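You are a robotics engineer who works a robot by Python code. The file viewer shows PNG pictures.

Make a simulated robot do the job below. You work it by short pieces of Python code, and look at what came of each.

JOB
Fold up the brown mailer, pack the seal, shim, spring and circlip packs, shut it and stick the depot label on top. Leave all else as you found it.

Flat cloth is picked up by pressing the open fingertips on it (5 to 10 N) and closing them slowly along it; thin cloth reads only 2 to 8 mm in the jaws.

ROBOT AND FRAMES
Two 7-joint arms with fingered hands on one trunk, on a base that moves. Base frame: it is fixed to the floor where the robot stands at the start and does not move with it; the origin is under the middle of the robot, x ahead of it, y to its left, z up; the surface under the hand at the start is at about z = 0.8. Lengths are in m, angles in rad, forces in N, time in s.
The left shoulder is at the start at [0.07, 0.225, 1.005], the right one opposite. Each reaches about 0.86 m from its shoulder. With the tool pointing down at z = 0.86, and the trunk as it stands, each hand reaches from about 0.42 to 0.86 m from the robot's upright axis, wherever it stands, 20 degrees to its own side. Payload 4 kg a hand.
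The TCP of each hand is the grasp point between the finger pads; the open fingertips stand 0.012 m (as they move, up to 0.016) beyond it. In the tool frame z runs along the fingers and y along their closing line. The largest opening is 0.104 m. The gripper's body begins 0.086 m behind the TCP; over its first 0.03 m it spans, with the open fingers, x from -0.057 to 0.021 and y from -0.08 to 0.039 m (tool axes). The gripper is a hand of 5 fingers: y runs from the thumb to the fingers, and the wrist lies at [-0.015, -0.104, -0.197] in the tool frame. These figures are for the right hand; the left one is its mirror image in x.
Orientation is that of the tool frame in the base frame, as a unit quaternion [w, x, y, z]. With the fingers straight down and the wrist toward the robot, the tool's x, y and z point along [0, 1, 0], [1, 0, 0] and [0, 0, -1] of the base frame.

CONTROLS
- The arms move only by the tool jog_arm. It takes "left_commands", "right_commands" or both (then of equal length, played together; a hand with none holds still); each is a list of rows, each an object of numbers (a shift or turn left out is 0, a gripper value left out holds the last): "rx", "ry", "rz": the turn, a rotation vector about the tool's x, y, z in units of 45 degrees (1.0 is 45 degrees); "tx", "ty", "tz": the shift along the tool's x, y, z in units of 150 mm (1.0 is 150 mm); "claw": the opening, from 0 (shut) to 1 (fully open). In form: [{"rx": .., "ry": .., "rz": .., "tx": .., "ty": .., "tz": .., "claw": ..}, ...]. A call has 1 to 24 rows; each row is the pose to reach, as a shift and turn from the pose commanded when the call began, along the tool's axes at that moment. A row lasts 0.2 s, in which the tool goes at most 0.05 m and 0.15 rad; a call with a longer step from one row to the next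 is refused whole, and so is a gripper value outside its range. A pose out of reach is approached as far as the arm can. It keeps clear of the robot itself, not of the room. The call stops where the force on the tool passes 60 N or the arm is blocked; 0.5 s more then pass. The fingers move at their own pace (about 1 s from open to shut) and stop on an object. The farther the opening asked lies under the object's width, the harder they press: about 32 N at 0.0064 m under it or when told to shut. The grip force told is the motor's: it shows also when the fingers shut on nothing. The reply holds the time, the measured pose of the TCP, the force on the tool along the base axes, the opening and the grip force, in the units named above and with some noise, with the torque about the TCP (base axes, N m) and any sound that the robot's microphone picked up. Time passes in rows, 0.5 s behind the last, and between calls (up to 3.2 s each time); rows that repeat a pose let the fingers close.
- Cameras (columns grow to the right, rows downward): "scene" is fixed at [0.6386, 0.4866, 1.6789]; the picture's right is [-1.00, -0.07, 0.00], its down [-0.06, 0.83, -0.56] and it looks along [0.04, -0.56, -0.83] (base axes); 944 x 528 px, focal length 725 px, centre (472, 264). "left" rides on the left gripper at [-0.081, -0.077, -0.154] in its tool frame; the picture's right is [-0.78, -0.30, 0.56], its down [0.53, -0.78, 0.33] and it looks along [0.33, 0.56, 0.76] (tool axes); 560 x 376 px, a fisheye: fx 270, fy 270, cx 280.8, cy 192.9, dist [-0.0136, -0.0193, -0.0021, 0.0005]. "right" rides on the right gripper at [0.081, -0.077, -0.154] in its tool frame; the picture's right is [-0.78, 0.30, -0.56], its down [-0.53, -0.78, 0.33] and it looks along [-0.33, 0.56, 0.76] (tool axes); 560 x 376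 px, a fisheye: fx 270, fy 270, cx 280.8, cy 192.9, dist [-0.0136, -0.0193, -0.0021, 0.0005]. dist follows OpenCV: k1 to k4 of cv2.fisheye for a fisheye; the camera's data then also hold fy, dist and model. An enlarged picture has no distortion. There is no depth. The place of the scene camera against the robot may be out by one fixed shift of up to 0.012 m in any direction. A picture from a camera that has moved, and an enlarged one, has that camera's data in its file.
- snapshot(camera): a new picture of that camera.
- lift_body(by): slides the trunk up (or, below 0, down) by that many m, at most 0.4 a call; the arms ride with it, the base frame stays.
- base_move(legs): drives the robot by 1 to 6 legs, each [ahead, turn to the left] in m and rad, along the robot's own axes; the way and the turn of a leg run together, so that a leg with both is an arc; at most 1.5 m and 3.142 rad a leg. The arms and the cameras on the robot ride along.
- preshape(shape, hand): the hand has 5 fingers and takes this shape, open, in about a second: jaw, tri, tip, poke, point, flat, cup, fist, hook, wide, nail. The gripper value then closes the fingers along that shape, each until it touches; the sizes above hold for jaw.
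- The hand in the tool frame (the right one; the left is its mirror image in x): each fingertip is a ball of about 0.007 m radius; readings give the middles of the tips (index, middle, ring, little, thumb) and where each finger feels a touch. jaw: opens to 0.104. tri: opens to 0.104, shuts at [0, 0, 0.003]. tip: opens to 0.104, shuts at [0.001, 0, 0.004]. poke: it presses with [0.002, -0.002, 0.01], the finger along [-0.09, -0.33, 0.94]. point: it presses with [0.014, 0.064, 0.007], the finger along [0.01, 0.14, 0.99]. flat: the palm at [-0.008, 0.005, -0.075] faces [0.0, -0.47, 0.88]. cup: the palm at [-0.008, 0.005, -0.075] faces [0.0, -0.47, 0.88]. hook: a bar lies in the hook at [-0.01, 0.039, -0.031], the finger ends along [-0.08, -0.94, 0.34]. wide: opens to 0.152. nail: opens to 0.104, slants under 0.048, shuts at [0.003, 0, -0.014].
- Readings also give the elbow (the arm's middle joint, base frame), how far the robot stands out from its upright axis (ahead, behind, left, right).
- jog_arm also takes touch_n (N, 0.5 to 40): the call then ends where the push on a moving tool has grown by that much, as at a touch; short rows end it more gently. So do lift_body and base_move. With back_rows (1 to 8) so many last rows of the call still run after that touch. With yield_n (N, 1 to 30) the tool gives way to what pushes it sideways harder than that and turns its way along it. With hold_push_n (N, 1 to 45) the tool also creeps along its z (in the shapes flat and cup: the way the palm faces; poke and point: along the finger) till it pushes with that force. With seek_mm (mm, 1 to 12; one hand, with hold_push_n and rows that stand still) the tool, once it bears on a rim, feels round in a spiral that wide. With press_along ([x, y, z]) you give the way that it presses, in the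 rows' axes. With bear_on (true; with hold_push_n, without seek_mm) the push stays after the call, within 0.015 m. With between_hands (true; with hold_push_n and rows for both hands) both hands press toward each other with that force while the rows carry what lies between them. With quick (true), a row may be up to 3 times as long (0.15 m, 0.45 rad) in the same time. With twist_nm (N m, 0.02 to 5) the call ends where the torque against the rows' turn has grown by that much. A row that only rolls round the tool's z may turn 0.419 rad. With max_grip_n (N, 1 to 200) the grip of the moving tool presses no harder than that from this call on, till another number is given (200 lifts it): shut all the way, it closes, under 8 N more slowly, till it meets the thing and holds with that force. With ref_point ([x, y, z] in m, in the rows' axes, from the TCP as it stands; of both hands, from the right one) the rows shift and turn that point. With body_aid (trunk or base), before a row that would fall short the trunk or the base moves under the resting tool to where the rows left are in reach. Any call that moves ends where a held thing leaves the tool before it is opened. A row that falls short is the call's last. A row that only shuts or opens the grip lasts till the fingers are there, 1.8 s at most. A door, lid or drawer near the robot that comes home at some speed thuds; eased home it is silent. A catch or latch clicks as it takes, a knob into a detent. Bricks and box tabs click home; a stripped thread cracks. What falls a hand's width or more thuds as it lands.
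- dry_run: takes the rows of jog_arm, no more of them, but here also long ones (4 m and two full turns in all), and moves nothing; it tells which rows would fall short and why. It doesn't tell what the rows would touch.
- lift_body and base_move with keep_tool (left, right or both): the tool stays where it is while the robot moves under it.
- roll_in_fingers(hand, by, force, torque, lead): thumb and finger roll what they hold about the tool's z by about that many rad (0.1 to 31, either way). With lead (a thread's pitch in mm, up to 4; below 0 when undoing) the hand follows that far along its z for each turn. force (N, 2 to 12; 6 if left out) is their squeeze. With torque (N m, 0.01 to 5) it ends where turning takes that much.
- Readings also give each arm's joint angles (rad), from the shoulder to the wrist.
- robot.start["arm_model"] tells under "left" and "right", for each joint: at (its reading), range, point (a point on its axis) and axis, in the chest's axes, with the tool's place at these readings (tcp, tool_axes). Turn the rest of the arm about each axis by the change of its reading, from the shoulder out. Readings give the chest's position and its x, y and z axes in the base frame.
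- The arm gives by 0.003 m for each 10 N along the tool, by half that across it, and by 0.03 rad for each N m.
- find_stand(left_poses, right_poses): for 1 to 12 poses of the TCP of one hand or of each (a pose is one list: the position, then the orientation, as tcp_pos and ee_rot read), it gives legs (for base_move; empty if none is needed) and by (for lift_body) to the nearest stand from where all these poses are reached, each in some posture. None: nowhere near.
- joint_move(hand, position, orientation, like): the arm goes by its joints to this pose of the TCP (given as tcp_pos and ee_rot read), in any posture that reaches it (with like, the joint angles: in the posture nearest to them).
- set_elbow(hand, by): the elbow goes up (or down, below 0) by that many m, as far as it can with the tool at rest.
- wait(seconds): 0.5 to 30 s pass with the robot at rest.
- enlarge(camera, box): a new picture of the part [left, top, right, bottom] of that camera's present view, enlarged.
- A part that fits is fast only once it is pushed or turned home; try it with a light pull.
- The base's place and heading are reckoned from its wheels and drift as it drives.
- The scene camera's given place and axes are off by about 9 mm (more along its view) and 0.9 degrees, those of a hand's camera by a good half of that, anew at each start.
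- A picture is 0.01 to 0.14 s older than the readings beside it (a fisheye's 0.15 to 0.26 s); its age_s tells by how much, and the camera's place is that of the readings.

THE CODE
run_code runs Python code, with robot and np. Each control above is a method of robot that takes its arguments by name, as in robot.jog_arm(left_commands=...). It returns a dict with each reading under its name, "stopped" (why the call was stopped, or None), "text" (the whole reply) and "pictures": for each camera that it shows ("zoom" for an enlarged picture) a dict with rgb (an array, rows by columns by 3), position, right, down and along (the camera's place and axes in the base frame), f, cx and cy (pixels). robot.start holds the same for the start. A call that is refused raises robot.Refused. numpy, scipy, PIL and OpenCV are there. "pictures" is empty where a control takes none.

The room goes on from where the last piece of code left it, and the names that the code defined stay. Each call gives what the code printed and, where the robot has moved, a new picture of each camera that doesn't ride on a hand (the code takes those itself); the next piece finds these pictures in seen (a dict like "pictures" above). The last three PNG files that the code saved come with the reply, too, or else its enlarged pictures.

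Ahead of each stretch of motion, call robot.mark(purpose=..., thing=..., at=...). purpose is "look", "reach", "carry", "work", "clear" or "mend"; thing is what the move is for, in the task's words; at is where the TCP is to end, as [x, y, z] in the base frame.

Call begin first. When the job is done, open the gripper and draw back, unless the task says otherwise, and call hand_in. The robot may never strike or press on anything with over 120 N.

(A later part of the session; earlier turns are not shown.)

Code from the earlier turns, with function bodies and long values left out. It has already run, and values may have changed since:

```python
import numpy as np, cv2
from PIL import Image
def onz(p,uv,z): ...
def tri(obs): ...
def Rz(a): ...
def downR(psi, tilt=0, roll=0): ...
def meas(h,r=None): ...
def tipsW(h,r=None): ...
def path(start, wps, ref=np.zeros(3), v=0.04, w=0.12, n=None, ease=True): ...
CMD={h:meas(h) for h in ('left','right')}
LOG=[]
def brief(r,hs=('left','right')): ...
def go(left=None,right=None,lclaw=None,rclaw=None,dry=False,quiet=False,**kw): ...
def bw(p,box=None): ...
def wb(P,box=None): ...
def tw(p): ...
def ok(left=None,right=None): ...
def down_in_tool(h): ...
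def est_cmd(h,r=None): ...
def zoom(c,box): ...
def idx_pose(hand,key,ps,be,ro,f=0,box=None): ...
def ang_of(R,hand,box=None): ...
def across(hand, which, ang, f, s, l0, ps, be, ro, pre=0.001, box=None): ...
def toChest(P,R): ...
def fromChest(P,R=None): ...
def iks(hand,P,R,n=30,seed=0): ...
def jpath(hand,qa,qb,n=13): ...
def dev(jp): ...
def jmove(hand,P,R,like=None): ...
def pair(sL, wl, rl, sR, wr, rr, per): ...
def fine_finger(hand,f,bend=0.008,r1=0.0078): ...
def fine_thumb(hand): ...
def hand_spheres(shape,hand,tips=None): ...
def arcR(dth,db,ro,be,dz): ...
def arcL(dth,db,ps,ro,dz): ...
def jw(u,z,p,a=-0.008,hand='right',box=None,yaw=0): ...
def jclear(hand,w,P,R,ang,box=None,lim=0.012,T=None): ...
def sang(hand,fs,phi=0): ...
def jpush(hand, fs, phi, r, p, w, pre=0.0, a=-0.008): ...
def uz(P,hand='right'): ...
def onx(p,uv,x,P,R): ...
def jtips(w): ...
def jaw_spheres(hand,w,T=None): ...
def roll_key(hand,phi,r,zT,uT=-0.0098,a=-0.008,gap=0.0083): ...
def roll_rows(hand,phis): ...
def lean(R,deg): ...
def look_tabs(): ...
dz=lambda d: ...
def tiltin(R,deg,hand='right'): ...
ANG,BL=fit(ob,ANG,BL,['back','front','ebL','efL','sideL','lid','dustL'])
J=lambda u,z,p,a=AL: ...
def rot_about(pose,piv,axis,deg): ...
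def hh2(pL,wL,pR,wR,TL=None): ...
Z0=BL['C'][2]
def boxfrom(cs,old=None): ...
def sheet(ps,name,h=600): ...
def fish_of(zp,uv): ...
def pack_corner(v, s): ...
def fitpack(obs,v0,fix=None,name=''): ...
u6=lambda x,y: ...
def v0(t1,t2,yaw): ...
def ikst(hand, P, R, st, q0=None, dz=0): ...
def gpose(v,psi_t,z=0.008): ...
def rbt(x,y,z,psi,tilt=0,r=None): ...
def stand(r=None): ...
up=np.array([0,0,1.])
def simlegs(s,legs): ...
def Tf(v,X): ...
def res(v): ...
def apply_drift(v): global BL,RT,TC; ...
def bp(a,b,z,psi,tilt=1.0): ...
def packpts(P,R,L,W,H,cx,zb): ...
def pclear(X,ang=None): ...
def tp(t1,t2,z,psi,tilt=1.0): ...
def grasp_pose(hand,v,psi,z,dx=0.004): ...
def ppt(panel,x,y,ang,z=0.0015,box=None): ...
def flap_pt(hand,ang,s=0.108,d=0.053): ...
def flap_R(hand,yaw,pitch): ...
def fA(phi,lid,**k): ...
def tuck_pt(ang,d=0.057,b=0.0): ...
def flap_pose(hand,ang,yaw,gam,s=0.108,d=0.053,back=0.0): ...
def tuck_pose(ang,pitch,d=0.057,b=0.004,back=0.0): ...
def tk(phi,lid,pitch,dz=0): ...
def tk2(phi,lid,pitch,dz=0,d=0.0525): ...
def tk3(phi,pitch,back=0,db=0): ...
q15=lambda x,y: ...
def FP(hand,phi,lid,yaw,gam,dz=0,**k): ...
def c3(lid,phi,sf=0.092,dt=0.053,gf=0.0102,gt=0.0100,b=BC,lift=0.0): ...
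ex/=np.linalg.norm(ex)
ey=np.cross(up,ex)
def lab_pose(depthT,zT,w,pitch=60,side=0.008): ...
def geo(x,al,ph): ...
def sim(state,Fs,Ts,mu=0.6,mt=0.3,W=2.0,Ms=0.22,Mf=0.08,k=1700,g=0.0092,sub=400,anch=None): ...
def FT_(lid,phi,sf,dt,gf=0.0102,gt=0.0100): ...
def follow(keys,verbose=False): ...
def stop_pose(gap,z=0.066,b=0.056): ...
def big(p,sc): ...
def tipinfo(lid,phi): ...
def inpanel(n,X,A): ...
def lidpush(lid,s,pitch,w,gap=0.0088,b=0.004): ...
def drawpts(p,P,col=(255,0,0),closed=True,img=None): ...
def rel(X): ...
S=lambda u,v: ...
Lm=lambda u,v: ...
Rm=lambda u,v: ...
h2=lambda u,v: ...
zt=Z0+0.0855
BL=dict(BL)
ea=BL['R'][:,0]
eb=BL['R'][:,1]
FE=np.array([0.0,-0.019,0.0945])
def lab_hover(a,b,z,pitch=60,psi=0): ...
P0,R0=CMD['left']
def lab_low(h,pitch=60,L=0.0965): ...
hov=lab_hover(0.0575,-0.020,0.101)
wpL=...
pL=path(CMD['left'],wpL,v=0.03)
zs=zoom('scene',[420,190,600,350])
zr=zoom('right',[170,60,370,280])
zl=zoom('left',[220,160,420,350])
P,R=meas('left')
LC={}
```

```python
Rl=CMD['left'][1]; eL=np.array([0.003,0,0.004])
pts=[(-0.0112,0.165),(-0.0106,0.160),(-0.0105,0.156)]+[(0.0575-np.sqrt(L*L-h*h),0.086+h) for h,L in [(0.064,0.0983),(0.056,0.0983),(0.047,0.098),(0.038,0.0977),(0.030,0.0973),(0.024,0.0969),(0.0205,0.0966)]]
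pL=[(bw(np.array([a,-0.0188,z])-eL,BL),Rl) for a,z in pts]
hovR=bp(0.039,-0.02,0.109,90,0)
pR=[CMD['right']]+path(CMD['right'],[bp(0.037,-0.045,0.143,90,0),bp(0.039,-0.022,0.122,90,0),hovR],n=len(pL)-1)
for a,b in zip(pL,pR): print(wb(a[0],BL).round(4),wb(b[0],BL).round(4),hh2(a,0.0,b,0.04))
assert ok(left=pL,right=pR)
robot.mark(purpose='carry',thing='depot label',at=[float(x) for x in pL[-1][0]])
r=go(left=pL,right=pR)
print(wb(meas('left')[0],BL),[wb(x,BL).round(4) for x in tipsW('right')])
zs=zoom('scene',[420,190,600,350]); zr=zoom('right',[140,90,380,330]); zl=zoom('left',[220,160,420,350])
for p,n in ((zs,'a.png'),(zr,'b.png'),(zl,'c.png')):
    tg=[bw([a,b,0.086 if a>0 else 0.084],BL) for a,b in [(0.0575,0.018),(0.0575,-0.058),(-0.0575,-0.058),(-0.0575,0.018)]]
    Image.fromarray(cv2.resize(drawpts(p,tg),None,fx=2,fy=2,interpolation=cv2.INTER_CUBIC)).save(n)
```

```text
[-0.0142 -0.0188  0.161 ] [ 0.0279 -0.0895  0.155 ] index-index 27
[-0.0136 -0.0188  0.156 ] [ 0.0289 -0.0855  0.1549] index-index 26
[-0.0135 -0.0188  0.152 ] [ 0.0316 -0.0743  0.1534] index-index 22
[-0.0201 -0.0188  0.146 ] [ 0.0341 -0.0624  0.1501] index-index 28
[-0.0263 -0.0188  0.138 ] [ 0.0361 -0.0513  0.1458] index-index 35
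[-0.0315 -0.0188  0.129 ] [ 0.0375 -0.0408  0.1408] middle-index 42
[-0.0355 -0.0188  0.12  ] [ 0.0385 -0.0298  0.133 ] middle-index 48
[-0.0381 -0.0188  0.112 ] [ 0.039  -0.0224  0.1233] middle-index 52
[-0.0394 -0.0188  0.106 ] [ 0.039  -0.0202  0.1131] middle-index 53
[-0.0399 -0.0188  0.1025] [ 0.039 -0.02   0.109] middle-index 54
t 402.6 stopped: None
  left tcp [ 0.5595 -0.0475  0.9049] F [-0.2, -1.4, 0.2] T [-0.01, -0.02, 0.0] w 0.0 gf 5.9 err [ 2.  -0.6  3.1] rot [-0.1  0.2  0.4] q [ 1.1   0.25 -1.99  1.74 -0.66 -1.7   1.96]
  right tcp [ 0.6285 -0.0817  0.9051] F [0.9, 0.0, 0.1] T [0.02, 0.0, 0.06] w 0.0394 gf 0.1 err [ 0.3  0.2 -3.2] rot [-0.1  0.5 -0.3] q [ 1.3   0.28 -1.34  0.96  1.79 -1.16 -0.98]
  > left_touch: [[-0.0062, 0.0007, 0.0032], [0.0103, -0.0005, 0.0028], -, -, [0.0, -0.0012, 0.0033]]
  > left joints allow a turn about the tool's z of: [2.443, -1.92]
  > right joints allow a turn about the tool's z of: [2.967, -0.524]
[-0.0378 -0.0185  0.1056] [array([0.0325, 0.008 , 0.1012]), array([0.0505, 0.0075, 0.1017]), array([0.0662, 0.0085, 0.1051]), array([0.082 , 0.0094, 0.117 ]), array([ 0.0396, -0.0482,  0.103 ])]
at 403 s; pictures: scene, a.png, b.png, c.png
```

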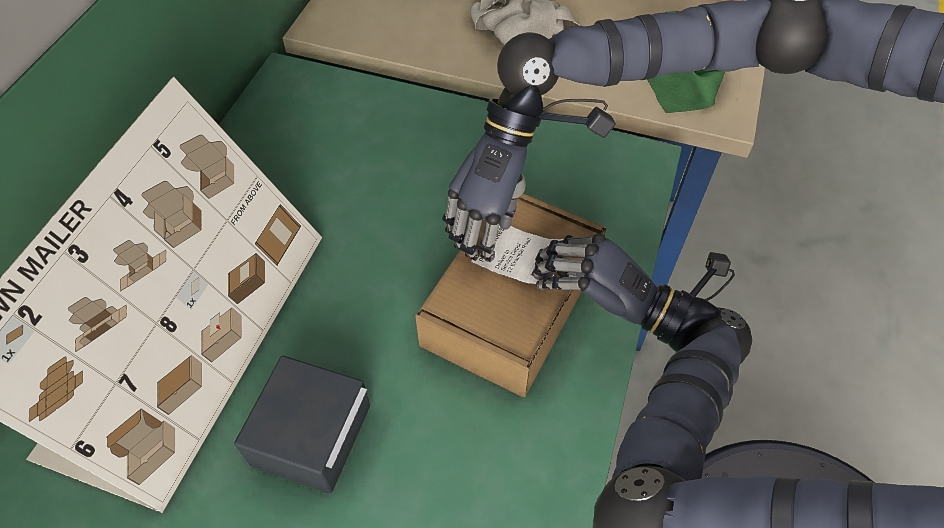

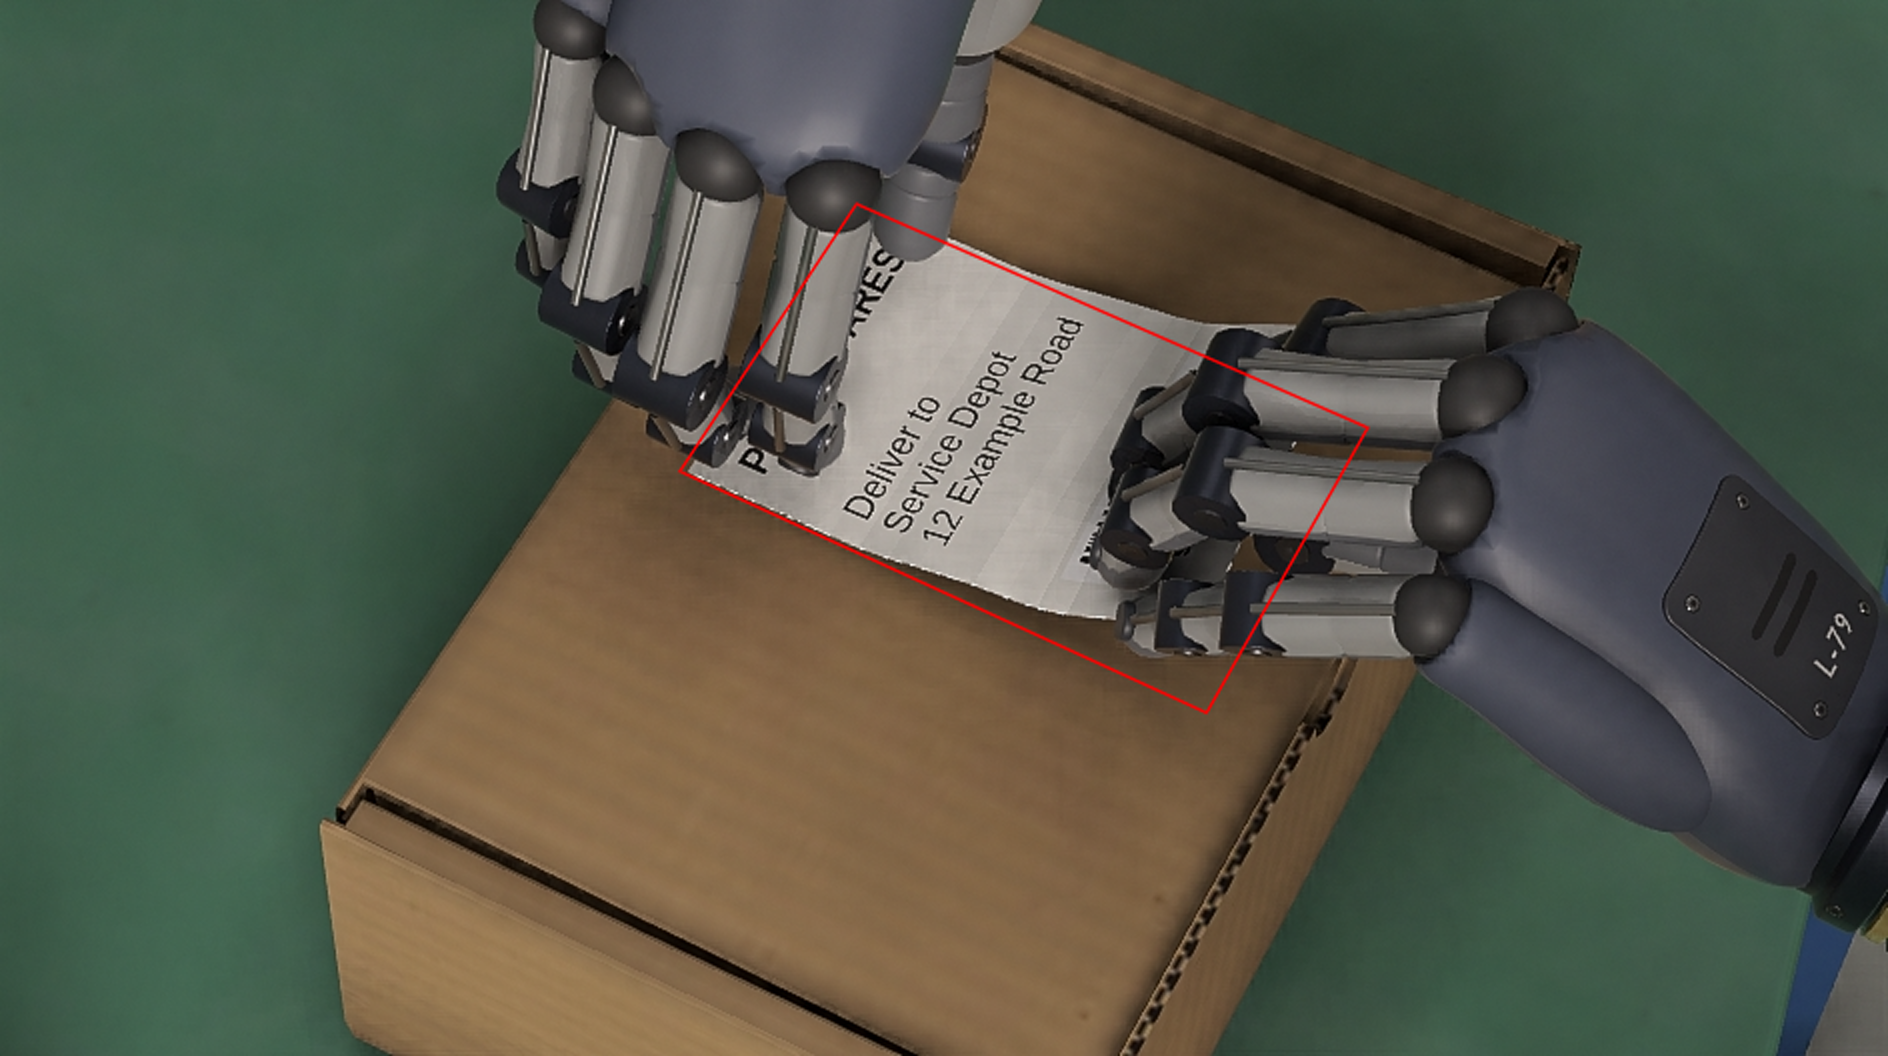

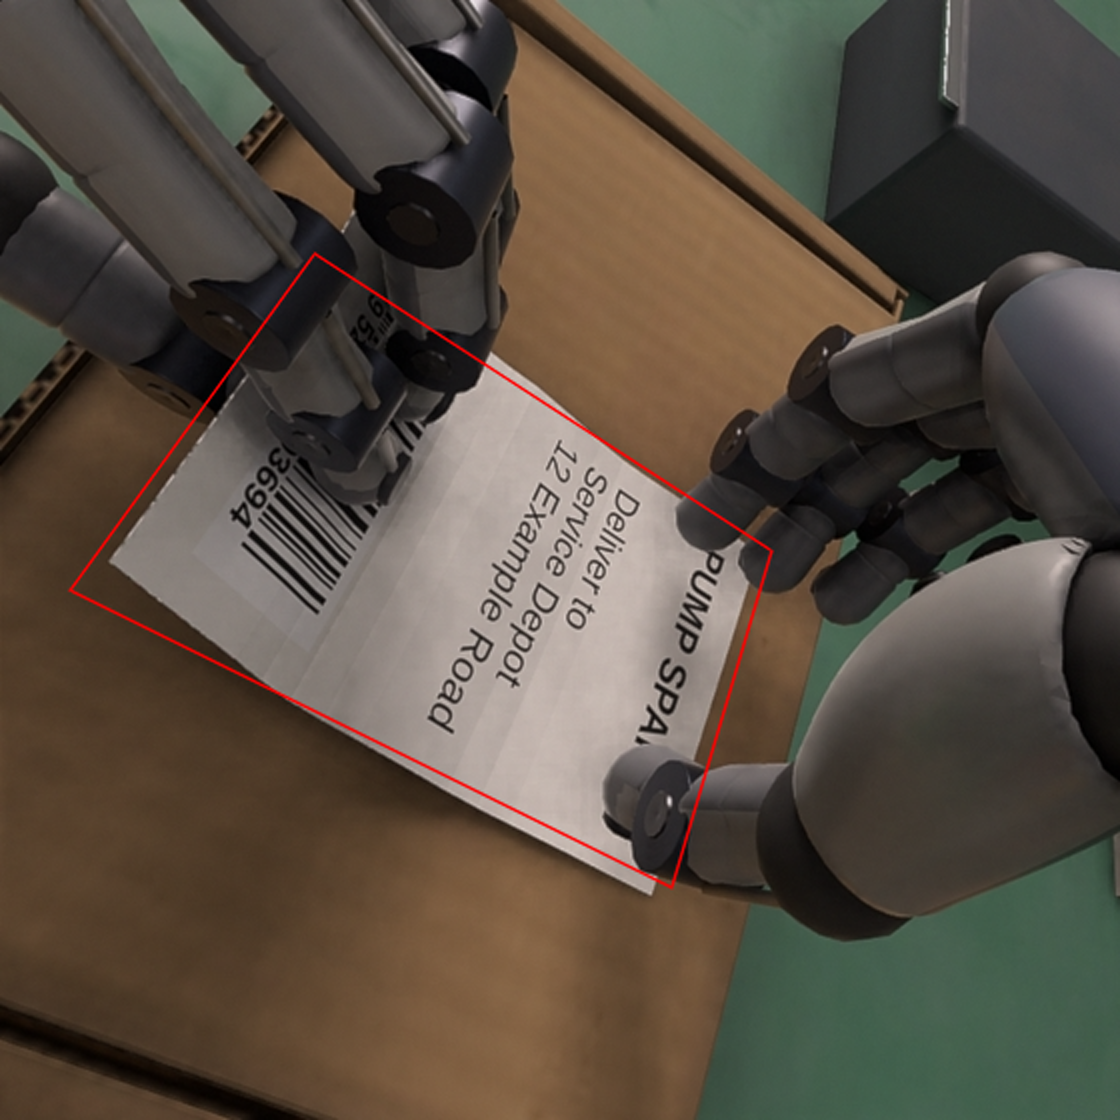

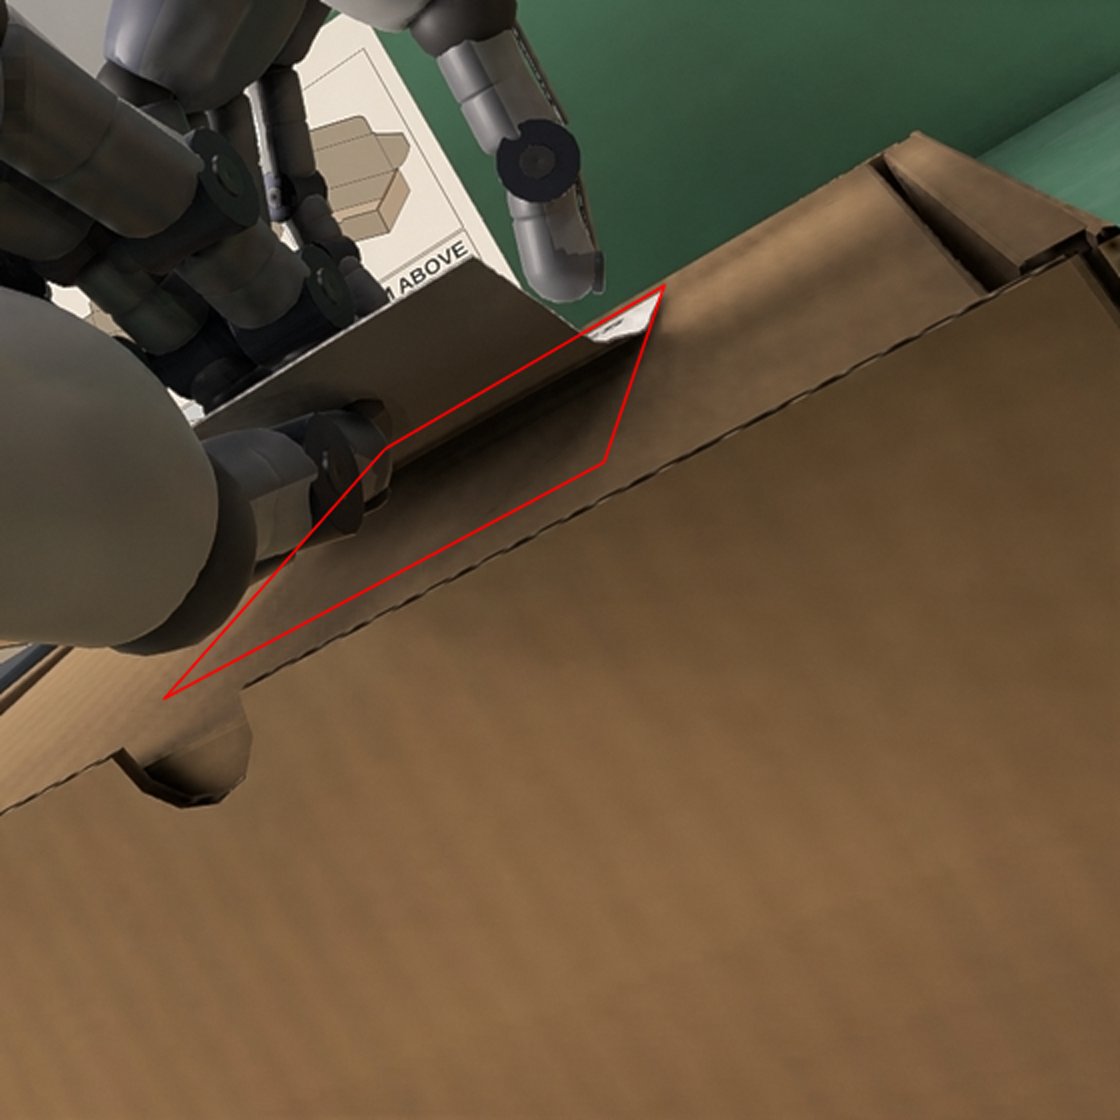

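```python
pr=bp(0.038,-0.02,0.105,90,1.7)
robot.mark(purpose='work',thing='depot label',at=[float(x) for x in bw([0.038,-0.02,0.096],BL)])
r=go(right=[pr]*7,hold_push_n=8,press_along=down_in_tool('right'),bear_on=True)
CMD['right']=(np.r_[pr[0][:2],est_cmd('right')[0][2]],pr[1]); brief(r,('left',))
print([wb(x,BL).round(4) for x in tipsW('right')],[wb(x,BL).round(4) for x in tipsW('left')])
zs=zoom('scene',[420,190,600,350]); zr=zoom('right',[140,90,380,330])
tg=[bw([a,b,0.086 if a>0 else 0.084],BL) for a,b in [(0.0575,0.018),(0.0575,-0.058),(-0.0575,-0.058),(-0.0575,0.018)]]
sheet([{'rgb':drawpts(zs,tg)},{'rgb':drawpts(zr,tg)}],'a.png',h=720)
```

```text
t 404.3 stopped: None
  right tcp [ 0.6274 -0.0813  0.8972] F [-0.2, 0.6, 8.0] T [-0.2, 0.14, 0.0] w 0.0402 gf 0.1 err [0. 0. 0.] rot [0. 0. 0.] q [ 1.28  0.29 -1.32  0.95  1.8  -1.14 -1.01]
  > left_mean force: [0.38, -0.03, -0.23]
  > left_touch: [[-0.0057, -0.0004, 0.0033], [0.0107, 0.0007, 0.0028], -, -, [0.0002, -0.0015, 0.0028]]
  > right_mean force: [0.18, -0.46, 6.61]
  > right_still pressing with: 8
  > right_touch: [-, -, -, -, [0.0038, -0.0305, 0.0117]]
  > right joints allow a turn about the tool's z of: [3.142, -0.524]
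t 404.3 stopped: None
  left tcp [ 0.5592 -0.0472  0.9049] F [-0.1, 0.1, -0.2] T [0.0, 0.02, 0.0] w 0.0 gf 6.3 err [ 1.7 -0.3  3.1] rot [-0.1  0.2  0.4] q [ 1.1   0.25 -1.99  1.74 -0.66 -1.7   1.96]
  > left_mean force: [0.38, -0.03, -0.23]
  > left_touch: [[-0.0057, -0.0004, 0.0033], [0.0107, 0.0007, 0.0028], -, -, [0.0002, -0.0015, 0.0028]]
  > right_mean force: [0.18, -0.46, 6.61]
  > right_still pressing with: 8
  > right_touch: [-, -, -, -, [0.0038, -0.0305, 0.0117]]
  > right joints allow a turn about the tool's z of: [3.142, -0.524]
[array([0.0313, 0.008 , 0.0941]), array([0.0493, 0.0075, 0.0946]), array([0.065 , 0.0084, 0.0981]), array([0.0808, 0.009 , 0.1101]), array([ 0.0385, -0.0482,  0.0942])] [array([-0.0336, -0.0248,  0.1089]), array([-0.0322, -0.0075,  0.1094]), array([-0.0367,  0.0093,  0.1098]), array([-0.0473,  0.0236,  0.1146]), array([-0.0387, -0.0182,  0.0996])]
at 404 s; pictures: scene
```

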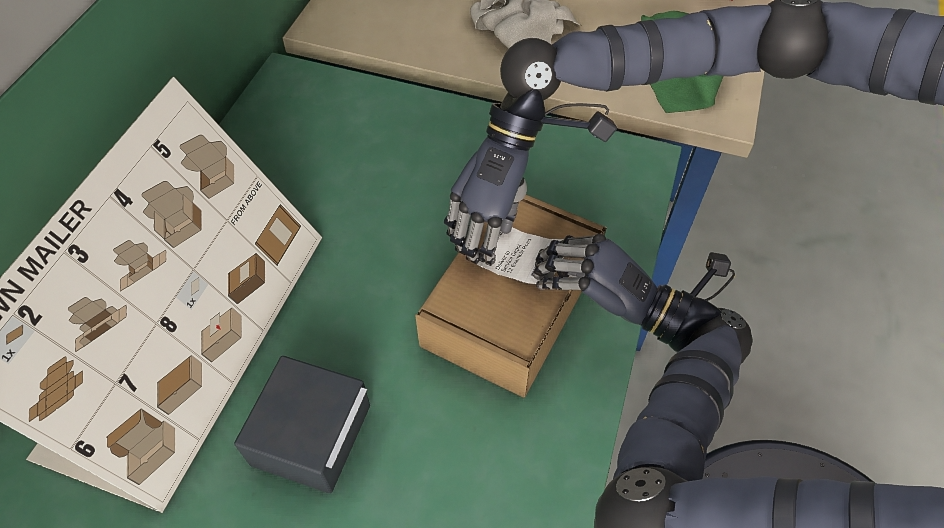

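```python
P0,R0=CMD['left']; yv=R0[:,1]
P1=P0+yv*0.009
pL=[(P0+yv*0.006,R0),(P1,R0)]+[(P1-ea*d+up*u,R0) for d,u in [(0.005,0),(0.016,-0.001),(0.031,-0.001),(0.047,0.001),(0.058,0.005)]]
for p in pL: print(wb(p[0],BL).round(4),jclear('left',0.02,p[0]+up*0.003,p[1],ANG))
assert ok(left=pL)
robot.mark(purpose='clear',thing='depot label',at=[float(x) for x in pL[-1][0]])
r=go(left=pL,lclaw=0.02/0.104,max_grip_n=200); brief(r,('right',))
zs=zoom('scene',[420,190,600,350]); zr=zoom('right',[140,90,380,330]); zl=zoom('left',[220,160,420,350])
for p,n in ((zs,'a.png'),(zr,'b.png'),(zl,'c.png')):
    Image.fromarray(cv2.resize(drawpts(p,tg),None,fx=1.6,fy=1.6,interpolation=cv2.INTER_CUBIC)).save(n)
```

```text
[-0.0369 -0.0188  0.1077] {'front': 'thumb 9', 'lid': 'thumb 2', 'tuck': 'thumb 9'}
[-0.0354 -0.0188  0.1103] {'front': 'thumb 11', 'lid': 'thumb 4', 'tuck': 'thumb 12'}
[-0.0404 -0.0188  0.1103] {'front': 'thumb 10', 'lid': 'thumb 5', 'tuck': 'thumb 10'}
[-0.0514 -0.0188  0.1093] {'front': 'thumb 7', 'lid': 'thumb 4', 'tuck': 'thumb 7'}
[-0.0664 -0.0188  0.1093] {'front': 'thumb 4', 'lid': 'thumb 4', 'tuck': 'thumb 4'}
[-0.0824 -0.0188  0.1113] {'front': 'thumb 9'}
[-0.0934 -0.0188  0.1153] {}
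t 406.8 stopped: None
  left tcp [ 0.5108 -0.0265  0.9176] F [0.2, -0.1, -1.0] T [-0.01, -0.01, -0.01] w 0.0206 gf 0.1 err [ 1.6 -2.6  3. ] rot [-0.1  0.2  0.8] q [ 0.98  0.29 -1.92  1.89 -0.8  -1.78  1.8 ]
  > left_touch: [-, -, -, -, [0.0006, -0.0102, 0.0017]]
  > right_still pressing with: 8
  > right_touch: [-, -, -, -, [0.0033, -0.0319, 0.0117]]
  > left joints allow a turn about the tool's z of: [2.967, -1.396]
t 406.8 stopped: None
  right tcp [ 0.6273 -0.0785  0.897 ] F [-1.2, 2.1, 7.7] T [-0.16, 0.12, -0.06] w 0.041 gf 0.1 err [0.  3.  2.2] rot [-0.1  0.7 -0.3] q [ 1.27  0.29 -1.32  0.96  1.8  -1.14 -1.  ]
  > left_touch: [-, -, -, -, [0.0006, -0.0102, 0.0017]]
  > right_still pressing with: 8
  > right_touch: [-, -, -, -, [0.0033, -0.0319, 0.0117]]
  > left joints allow a turn about the tool's z of: [2.967, -1.396]
at 407 s; pictures: scene, a.png, b.png, c.png
```

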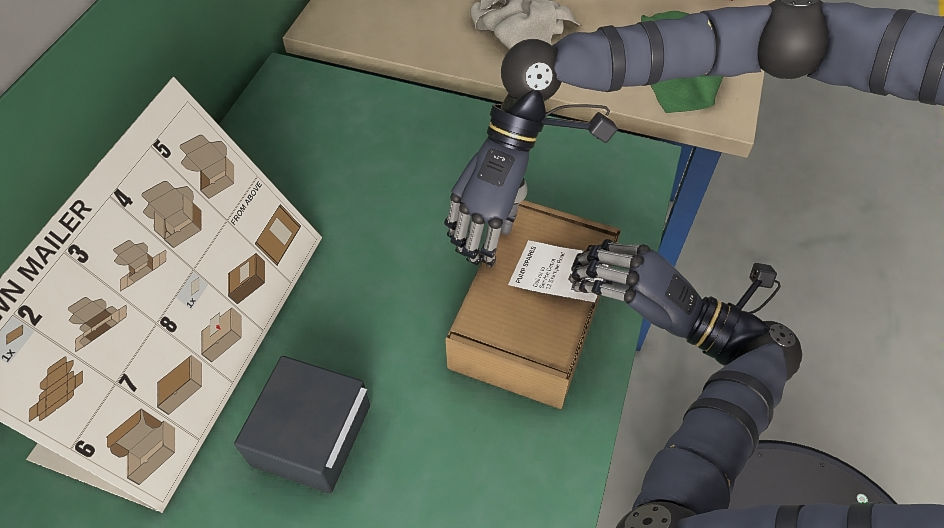

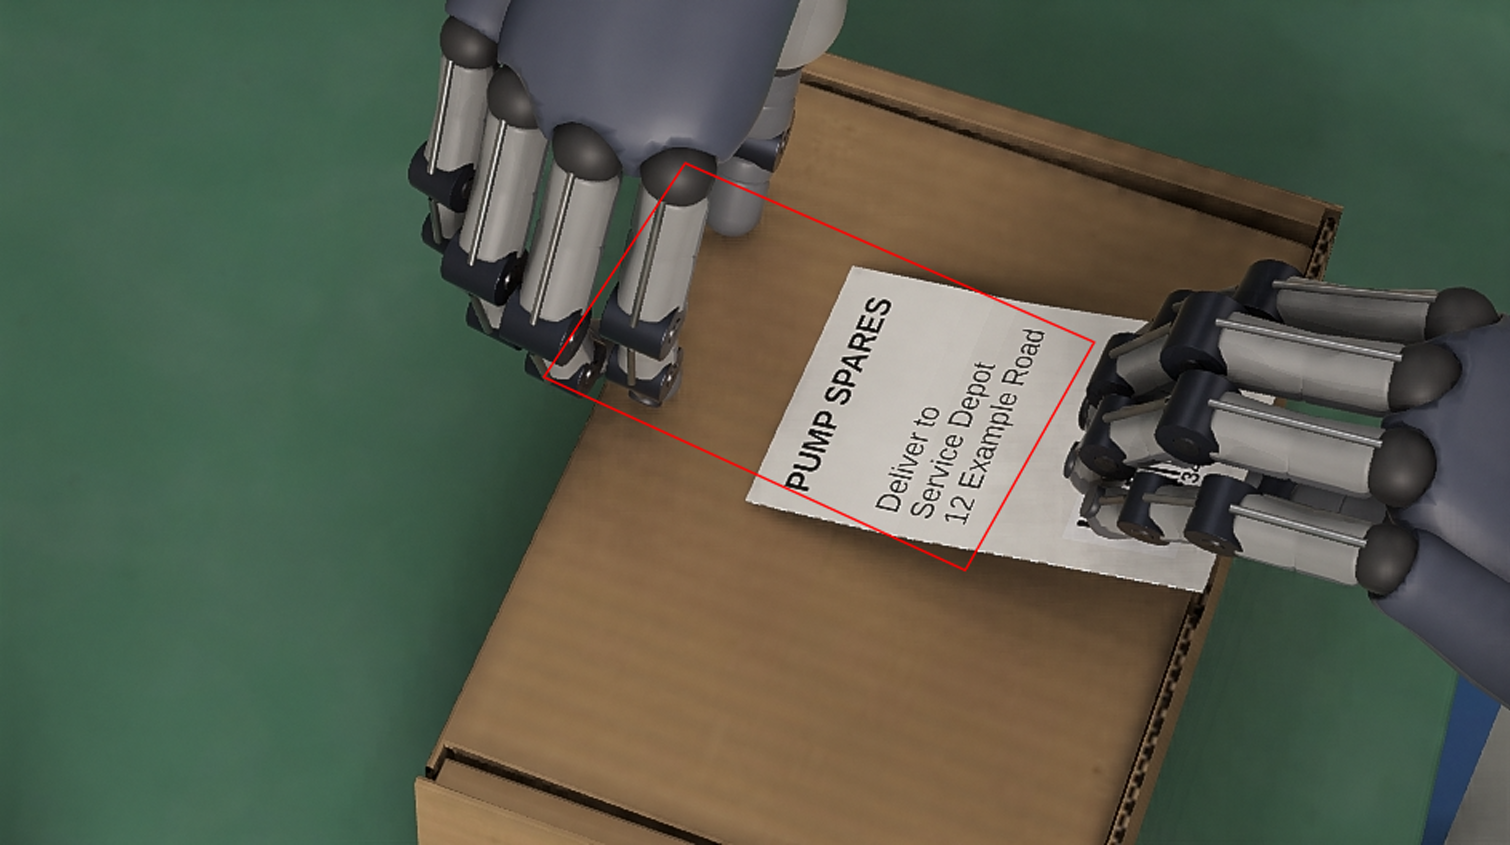

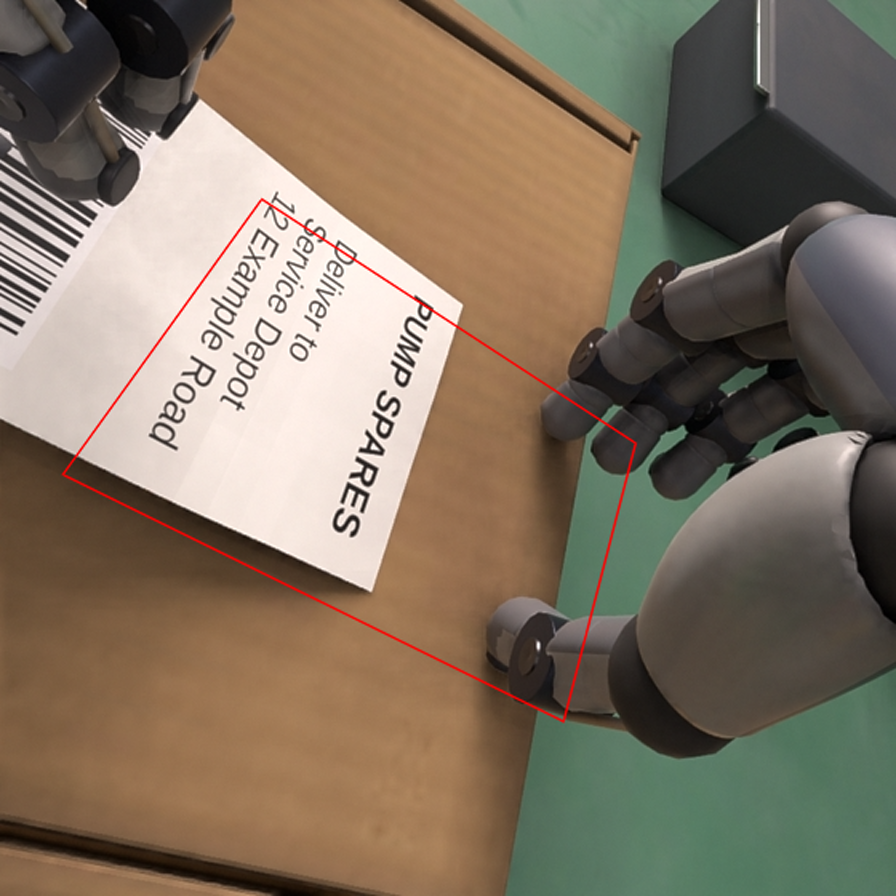

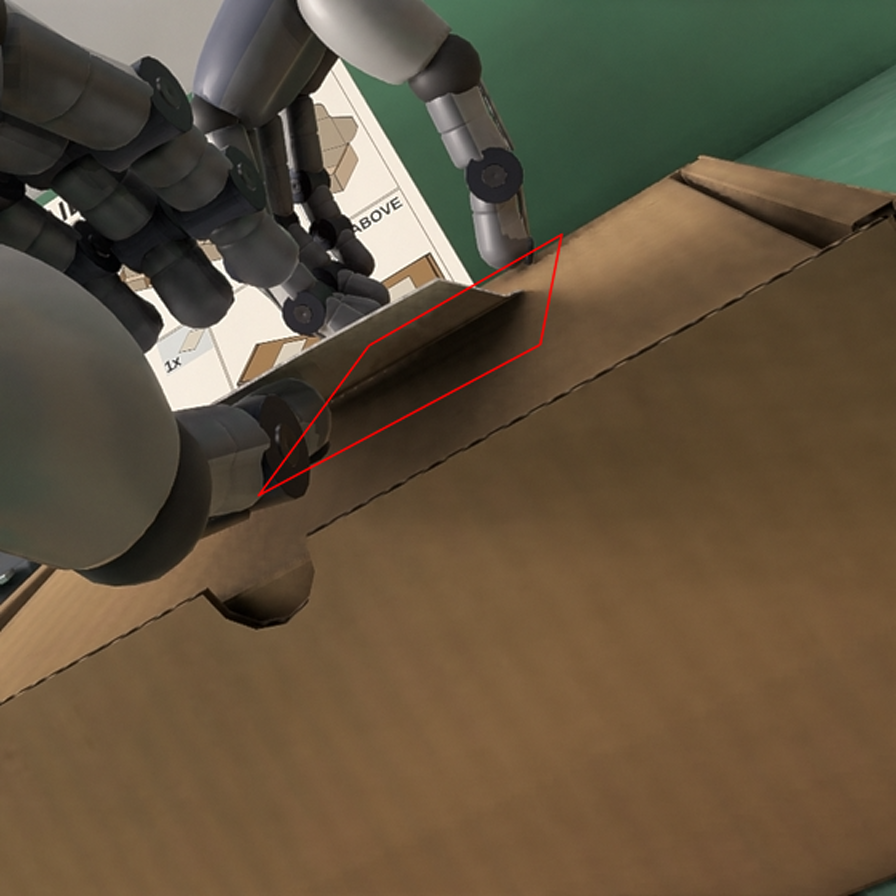

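```python
print(LOG[-1]['text'])
zs=zoom('scene',[430,190,640,420]); zr=zoom('right',[30,30,330,330]); zl=zoom('left',[250,195,370,315])
for p,n in ((zs,'a.png'),(zr,'b.png'),(zl,'c.png')):
    Image.fromarray(cv2.resize(np.asarray(p['rgb']).astype(np.uint8),None,fx=2,fy=2,interpolation=cv2.INTER_CUBIC)).save(n)
```

```text
t: 406.8
left_tcp_pos: [0.5108, -0.0265, 0.9176]
left_ee_rot: [0.421, 0.729, 0.468, 0.268]
left_force: [0.2, -0.1, -1.0]
left_torque: [-0.01, -0.01, -0.01]
left_grip_width: 0.0206
left_grasp_force: 0.1
left_shape: jaw
left_fingertips: [[-0.0064, 0.0158, 0.0042], [0.0117, 0.0166, 0.0039], [0.0272, 0.0172, -0.0008], [0.0417, 0.0197, -0.012], [0.0015, -0.0177, 0.003]]
left_touch: [-, -, -, -, [0.0006, -0.0102, 0.0017]]
left_joint angles: [0.983, 0.288, -1.922, 1.89, -0.796, -1.777, 1.801]
left_elbow: [0.477, 0.3341, 1.014]
right_tcp_pos: [0.6273, -0.0785, 0.897]
right_ee_rot: [-0.002, 0.223, 0.975, 0.012]
right_force: [-1.2, 2.1, 7.7]
right_still pressing with: 8
right_torque: [-0.16, 0.12, -0.06]
right_grip_width: 0.041
right_grasp_force: 0.1
right_shape: jaw
right_fingertips: [[0.0068, 0.0276, 0.0045], [-0.0112, 0.0272, 0.0039], [-0.0269, 0.0283, 0.0004], [-0.0426, 0.0292, -0.0117], [-0.0011, -0.0279, 0.0031]]
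right_touch: [-, -, -, -, [0.0033, -0.0319, 0.0117]]
right_joint angles: [1.272, 0.291, -1.316, 0.958, 1.801, -1.138, -1.002]
right_elbow: [0.2875, -0.2424, 1.1069]
left joints allow a turn about the tool's z of: [2.967, -1.396]
trunk travel left (down, up): [-0.692, 0.248]
robot x, y, heading: [0.0532, 0.1796, -0.389]
stands out: [0.693, 0.27, 0.367, 0.377]
chest position: [0.0522, 0.1785, 1.197]
chest axes: [[0.9263, -0.3769, 0.0011], [0.3769, 0.9263, -0.0004], [-0.0009, 0.0008, 1.0]]
at 407 s; pictures: a.png, b.png, c.png
```

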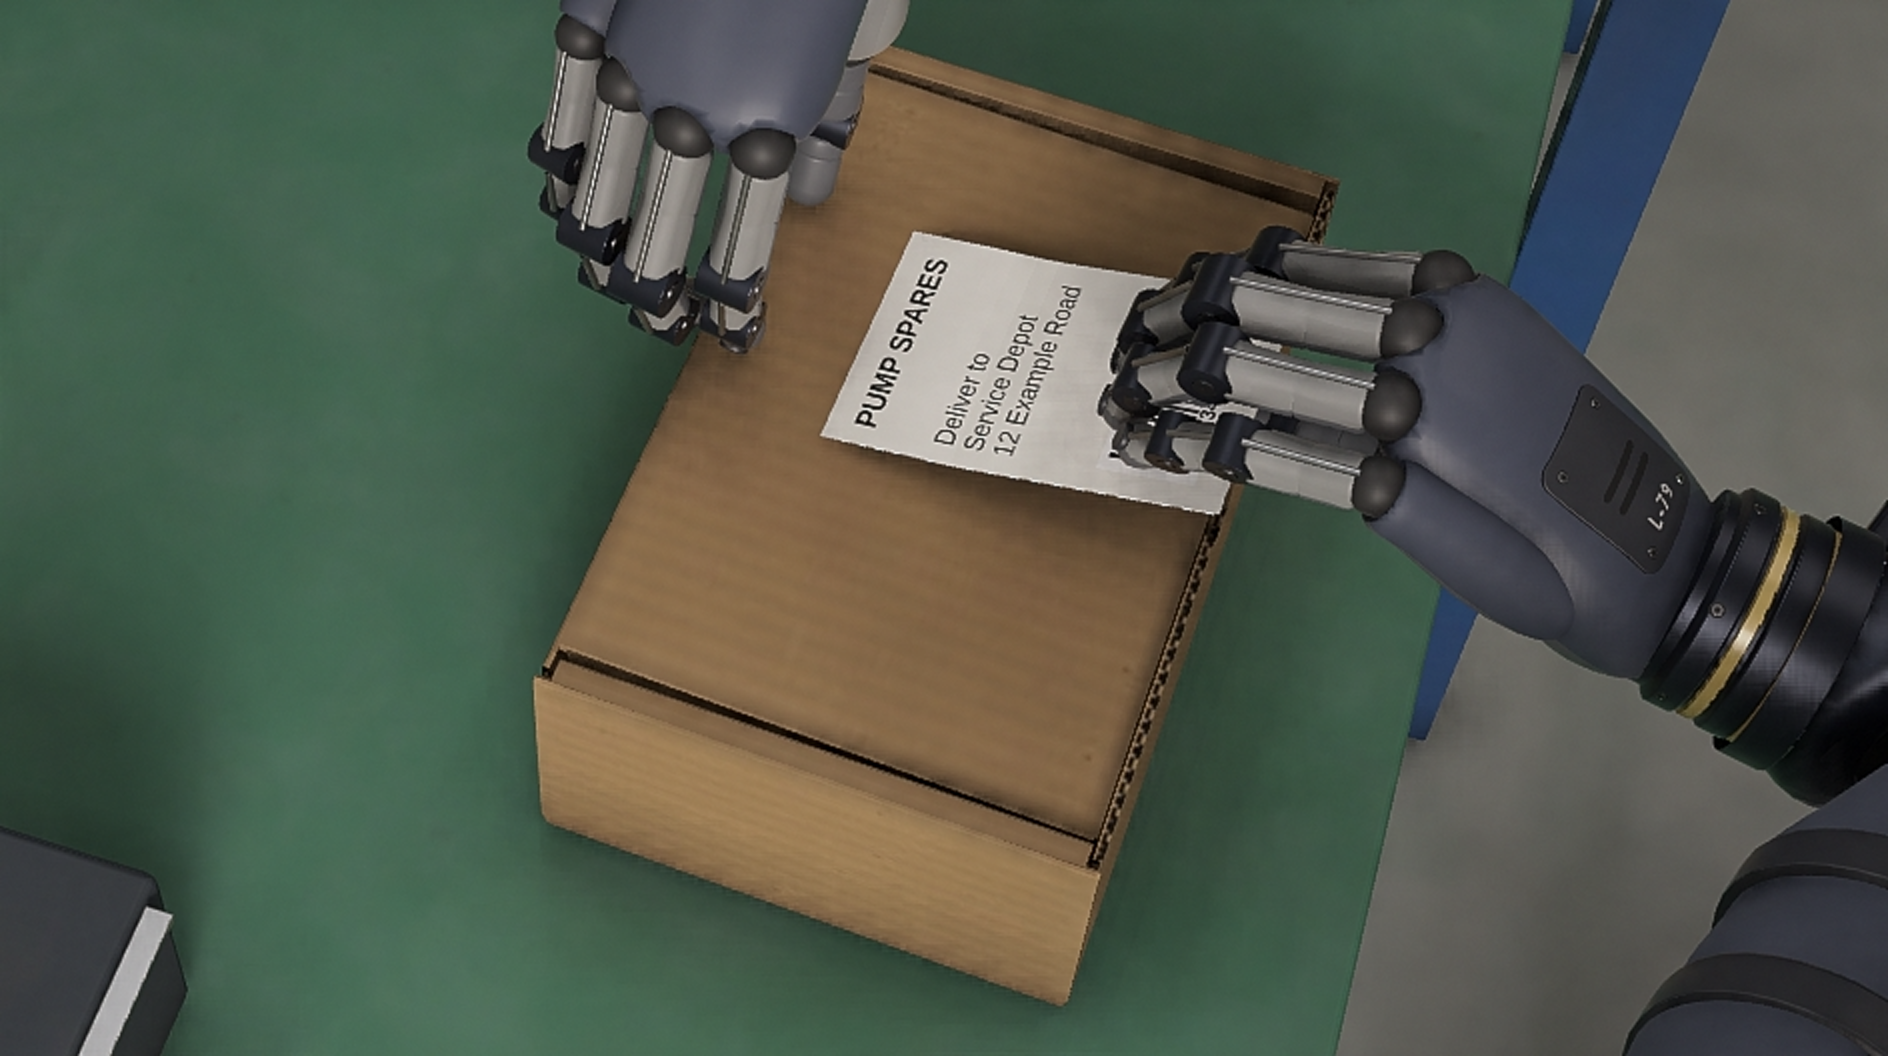

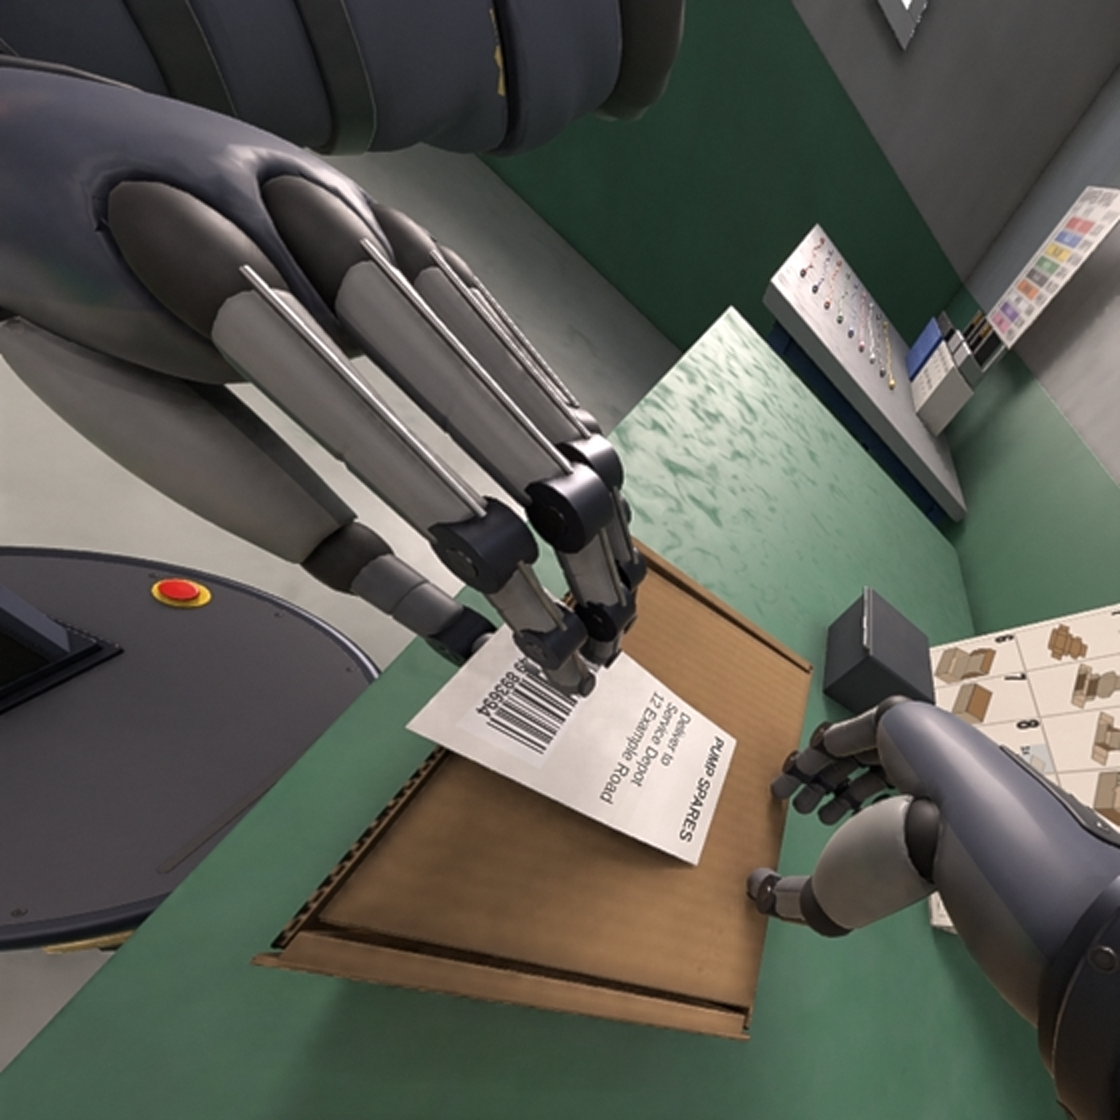

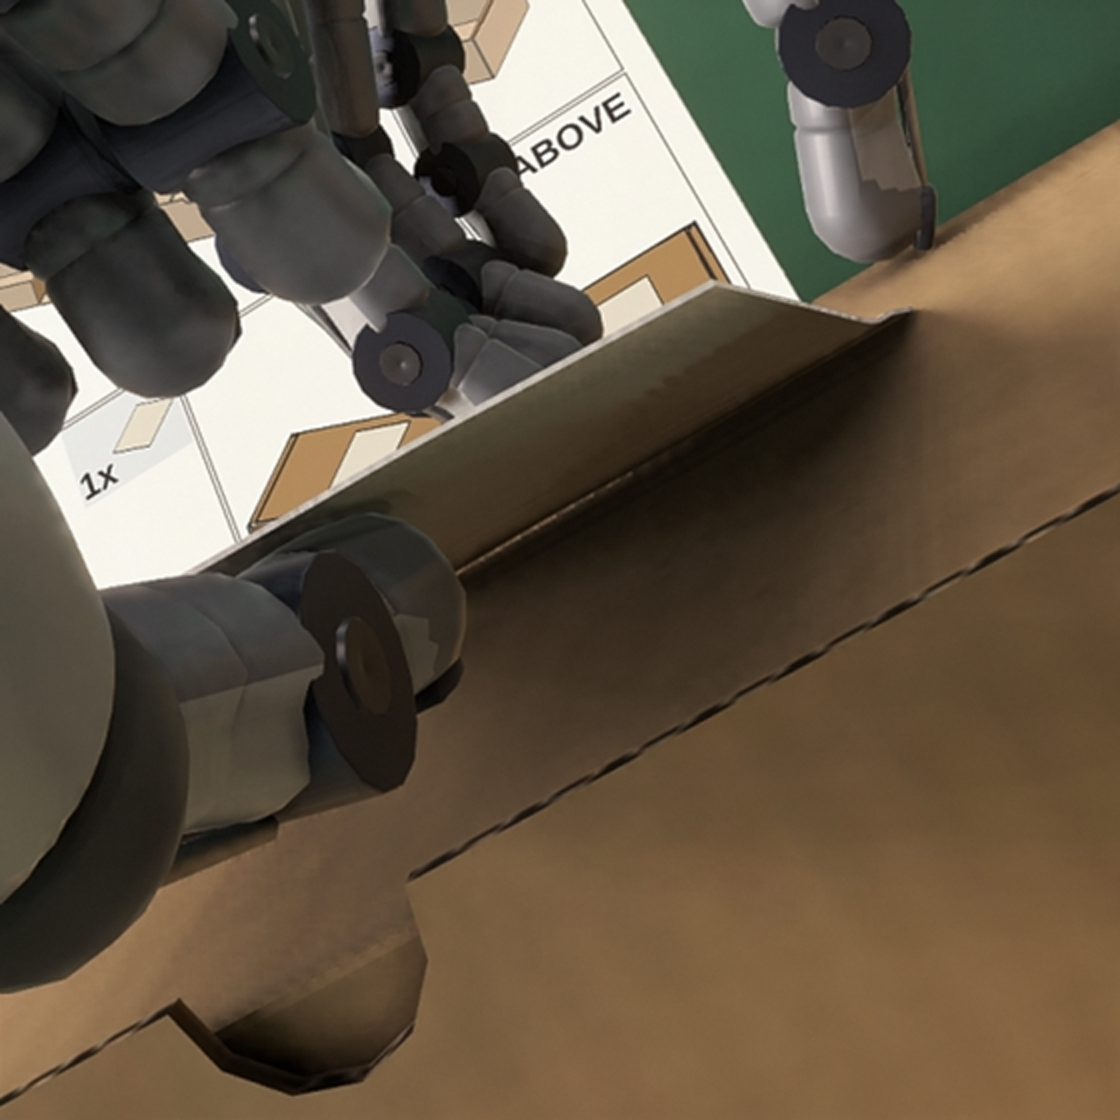

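```python
B_old=dict(BL)
csS={'RF':onz(zs,h2(1339,181),zt),'LB':onz(zs,h2(534,678),zt),'LF':onz(zs,h2(1101,875),zt)}
csR={'LB':onz(zr,h2(813,667),zt),'RF':onz(zr,h2(254,958),zt),'RB':onz(zr,h2(750,1036),zt)}
bS=boxfrom(csS); bR=boxfrom(csR)
B2=dict(BL); yaw=(bS['yaw']+bR['yaw'])/2; B2.update(C=(bS['C']+bR['C'])/2,yaw=yaw,R=Rz(yaw))
P,R=meas('left'); PR,RR_=meas('right')
for k,o in {'BR':[(zs,h2(914,232)),(zr,h2(698,865)),(zl,h2(914,309))],'BL':[(zs,h2(821,435)),(zr,h2(738,737))],'FR':[(zr,h2(406,726)),(zl,h2(714,281))]}.items():
    X,e=tri(o); LC[k]=X; print(k,'new box',wb(X,B2).round(4),'old box',wb(X,B_old).round(4),np.round(e,4),'tool',(R.T@(X-P)).round(4))
ct=PR+RR_@np.array([0.0033,-0.0319,0.0117]); print('R thumb contact',wb(ct,B2),wb(ct,B_old))
cl_=P+R@np.array([0.0006,-0.0102,0.0017]); print('L thumb contact',wb(cl_,B2))
u=(LC['BL']-LC['BR']); u/=np.linalg.norm(u); d=cl_-LC['FR']; print('across',d@u,'depth',np.linalg.norm(d-(d@u)*u))
print('label yaw in box',np.degrees(np.arctan2(-(wb(LC['BL'],B2)-wb(LC['BR'],B2))[0],(wb(LC['BL'],B2)-wb(LC['BR'],B2))[1])))
```

```text
box [ 0.5726 -0.0301] -18.38 table [0.1433 0.3824 0.    ] {'RF': array([ -78.2, -119.4]), 'LB': array([ 78.6, 119.3]), 'LF': array([-78.4, 119.2])}
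box [ 0.5704 -0.0313] -18.46 table [0.1415 0.3806 0.    ] {'LB': array([ 78. , 118.8]), 'RF': array([ -78.5, -119. ]), 'RB': array([  78.5, -118.7])}
BR new box [ 0.0328 -0.0562  0.0845] old box [ 0.0052 -0.0498  0.0845] [0.0002 0.0011 0.0011] tool [-0.0305  0.0187  0.0997]
BL new box [0.0337 0.021  0.0863] old box [-0.0034  0.0268  0.0863] [0.0005 0.0005] tool [0.0462 0.0167 0.0922]
FR new box [-0.0801 -0.0544  0.1112] old box [-0.107  -0.062   0.1112] [0.001 0.001] tool [-0.0412 -0.0147 -0.0109]
R thumb contact [ 0.0606 -0.0587  0.0853] [ 0.0332 -0.0489  0.0853]
L thumb contact [-0.0625 -0.0142  0.1086]
across 0.0402462696457048 depth 0.017541129996687607
label yaw in box -0.6589395673019768
at 407 s; pictures: none, as the robot has not moved
```

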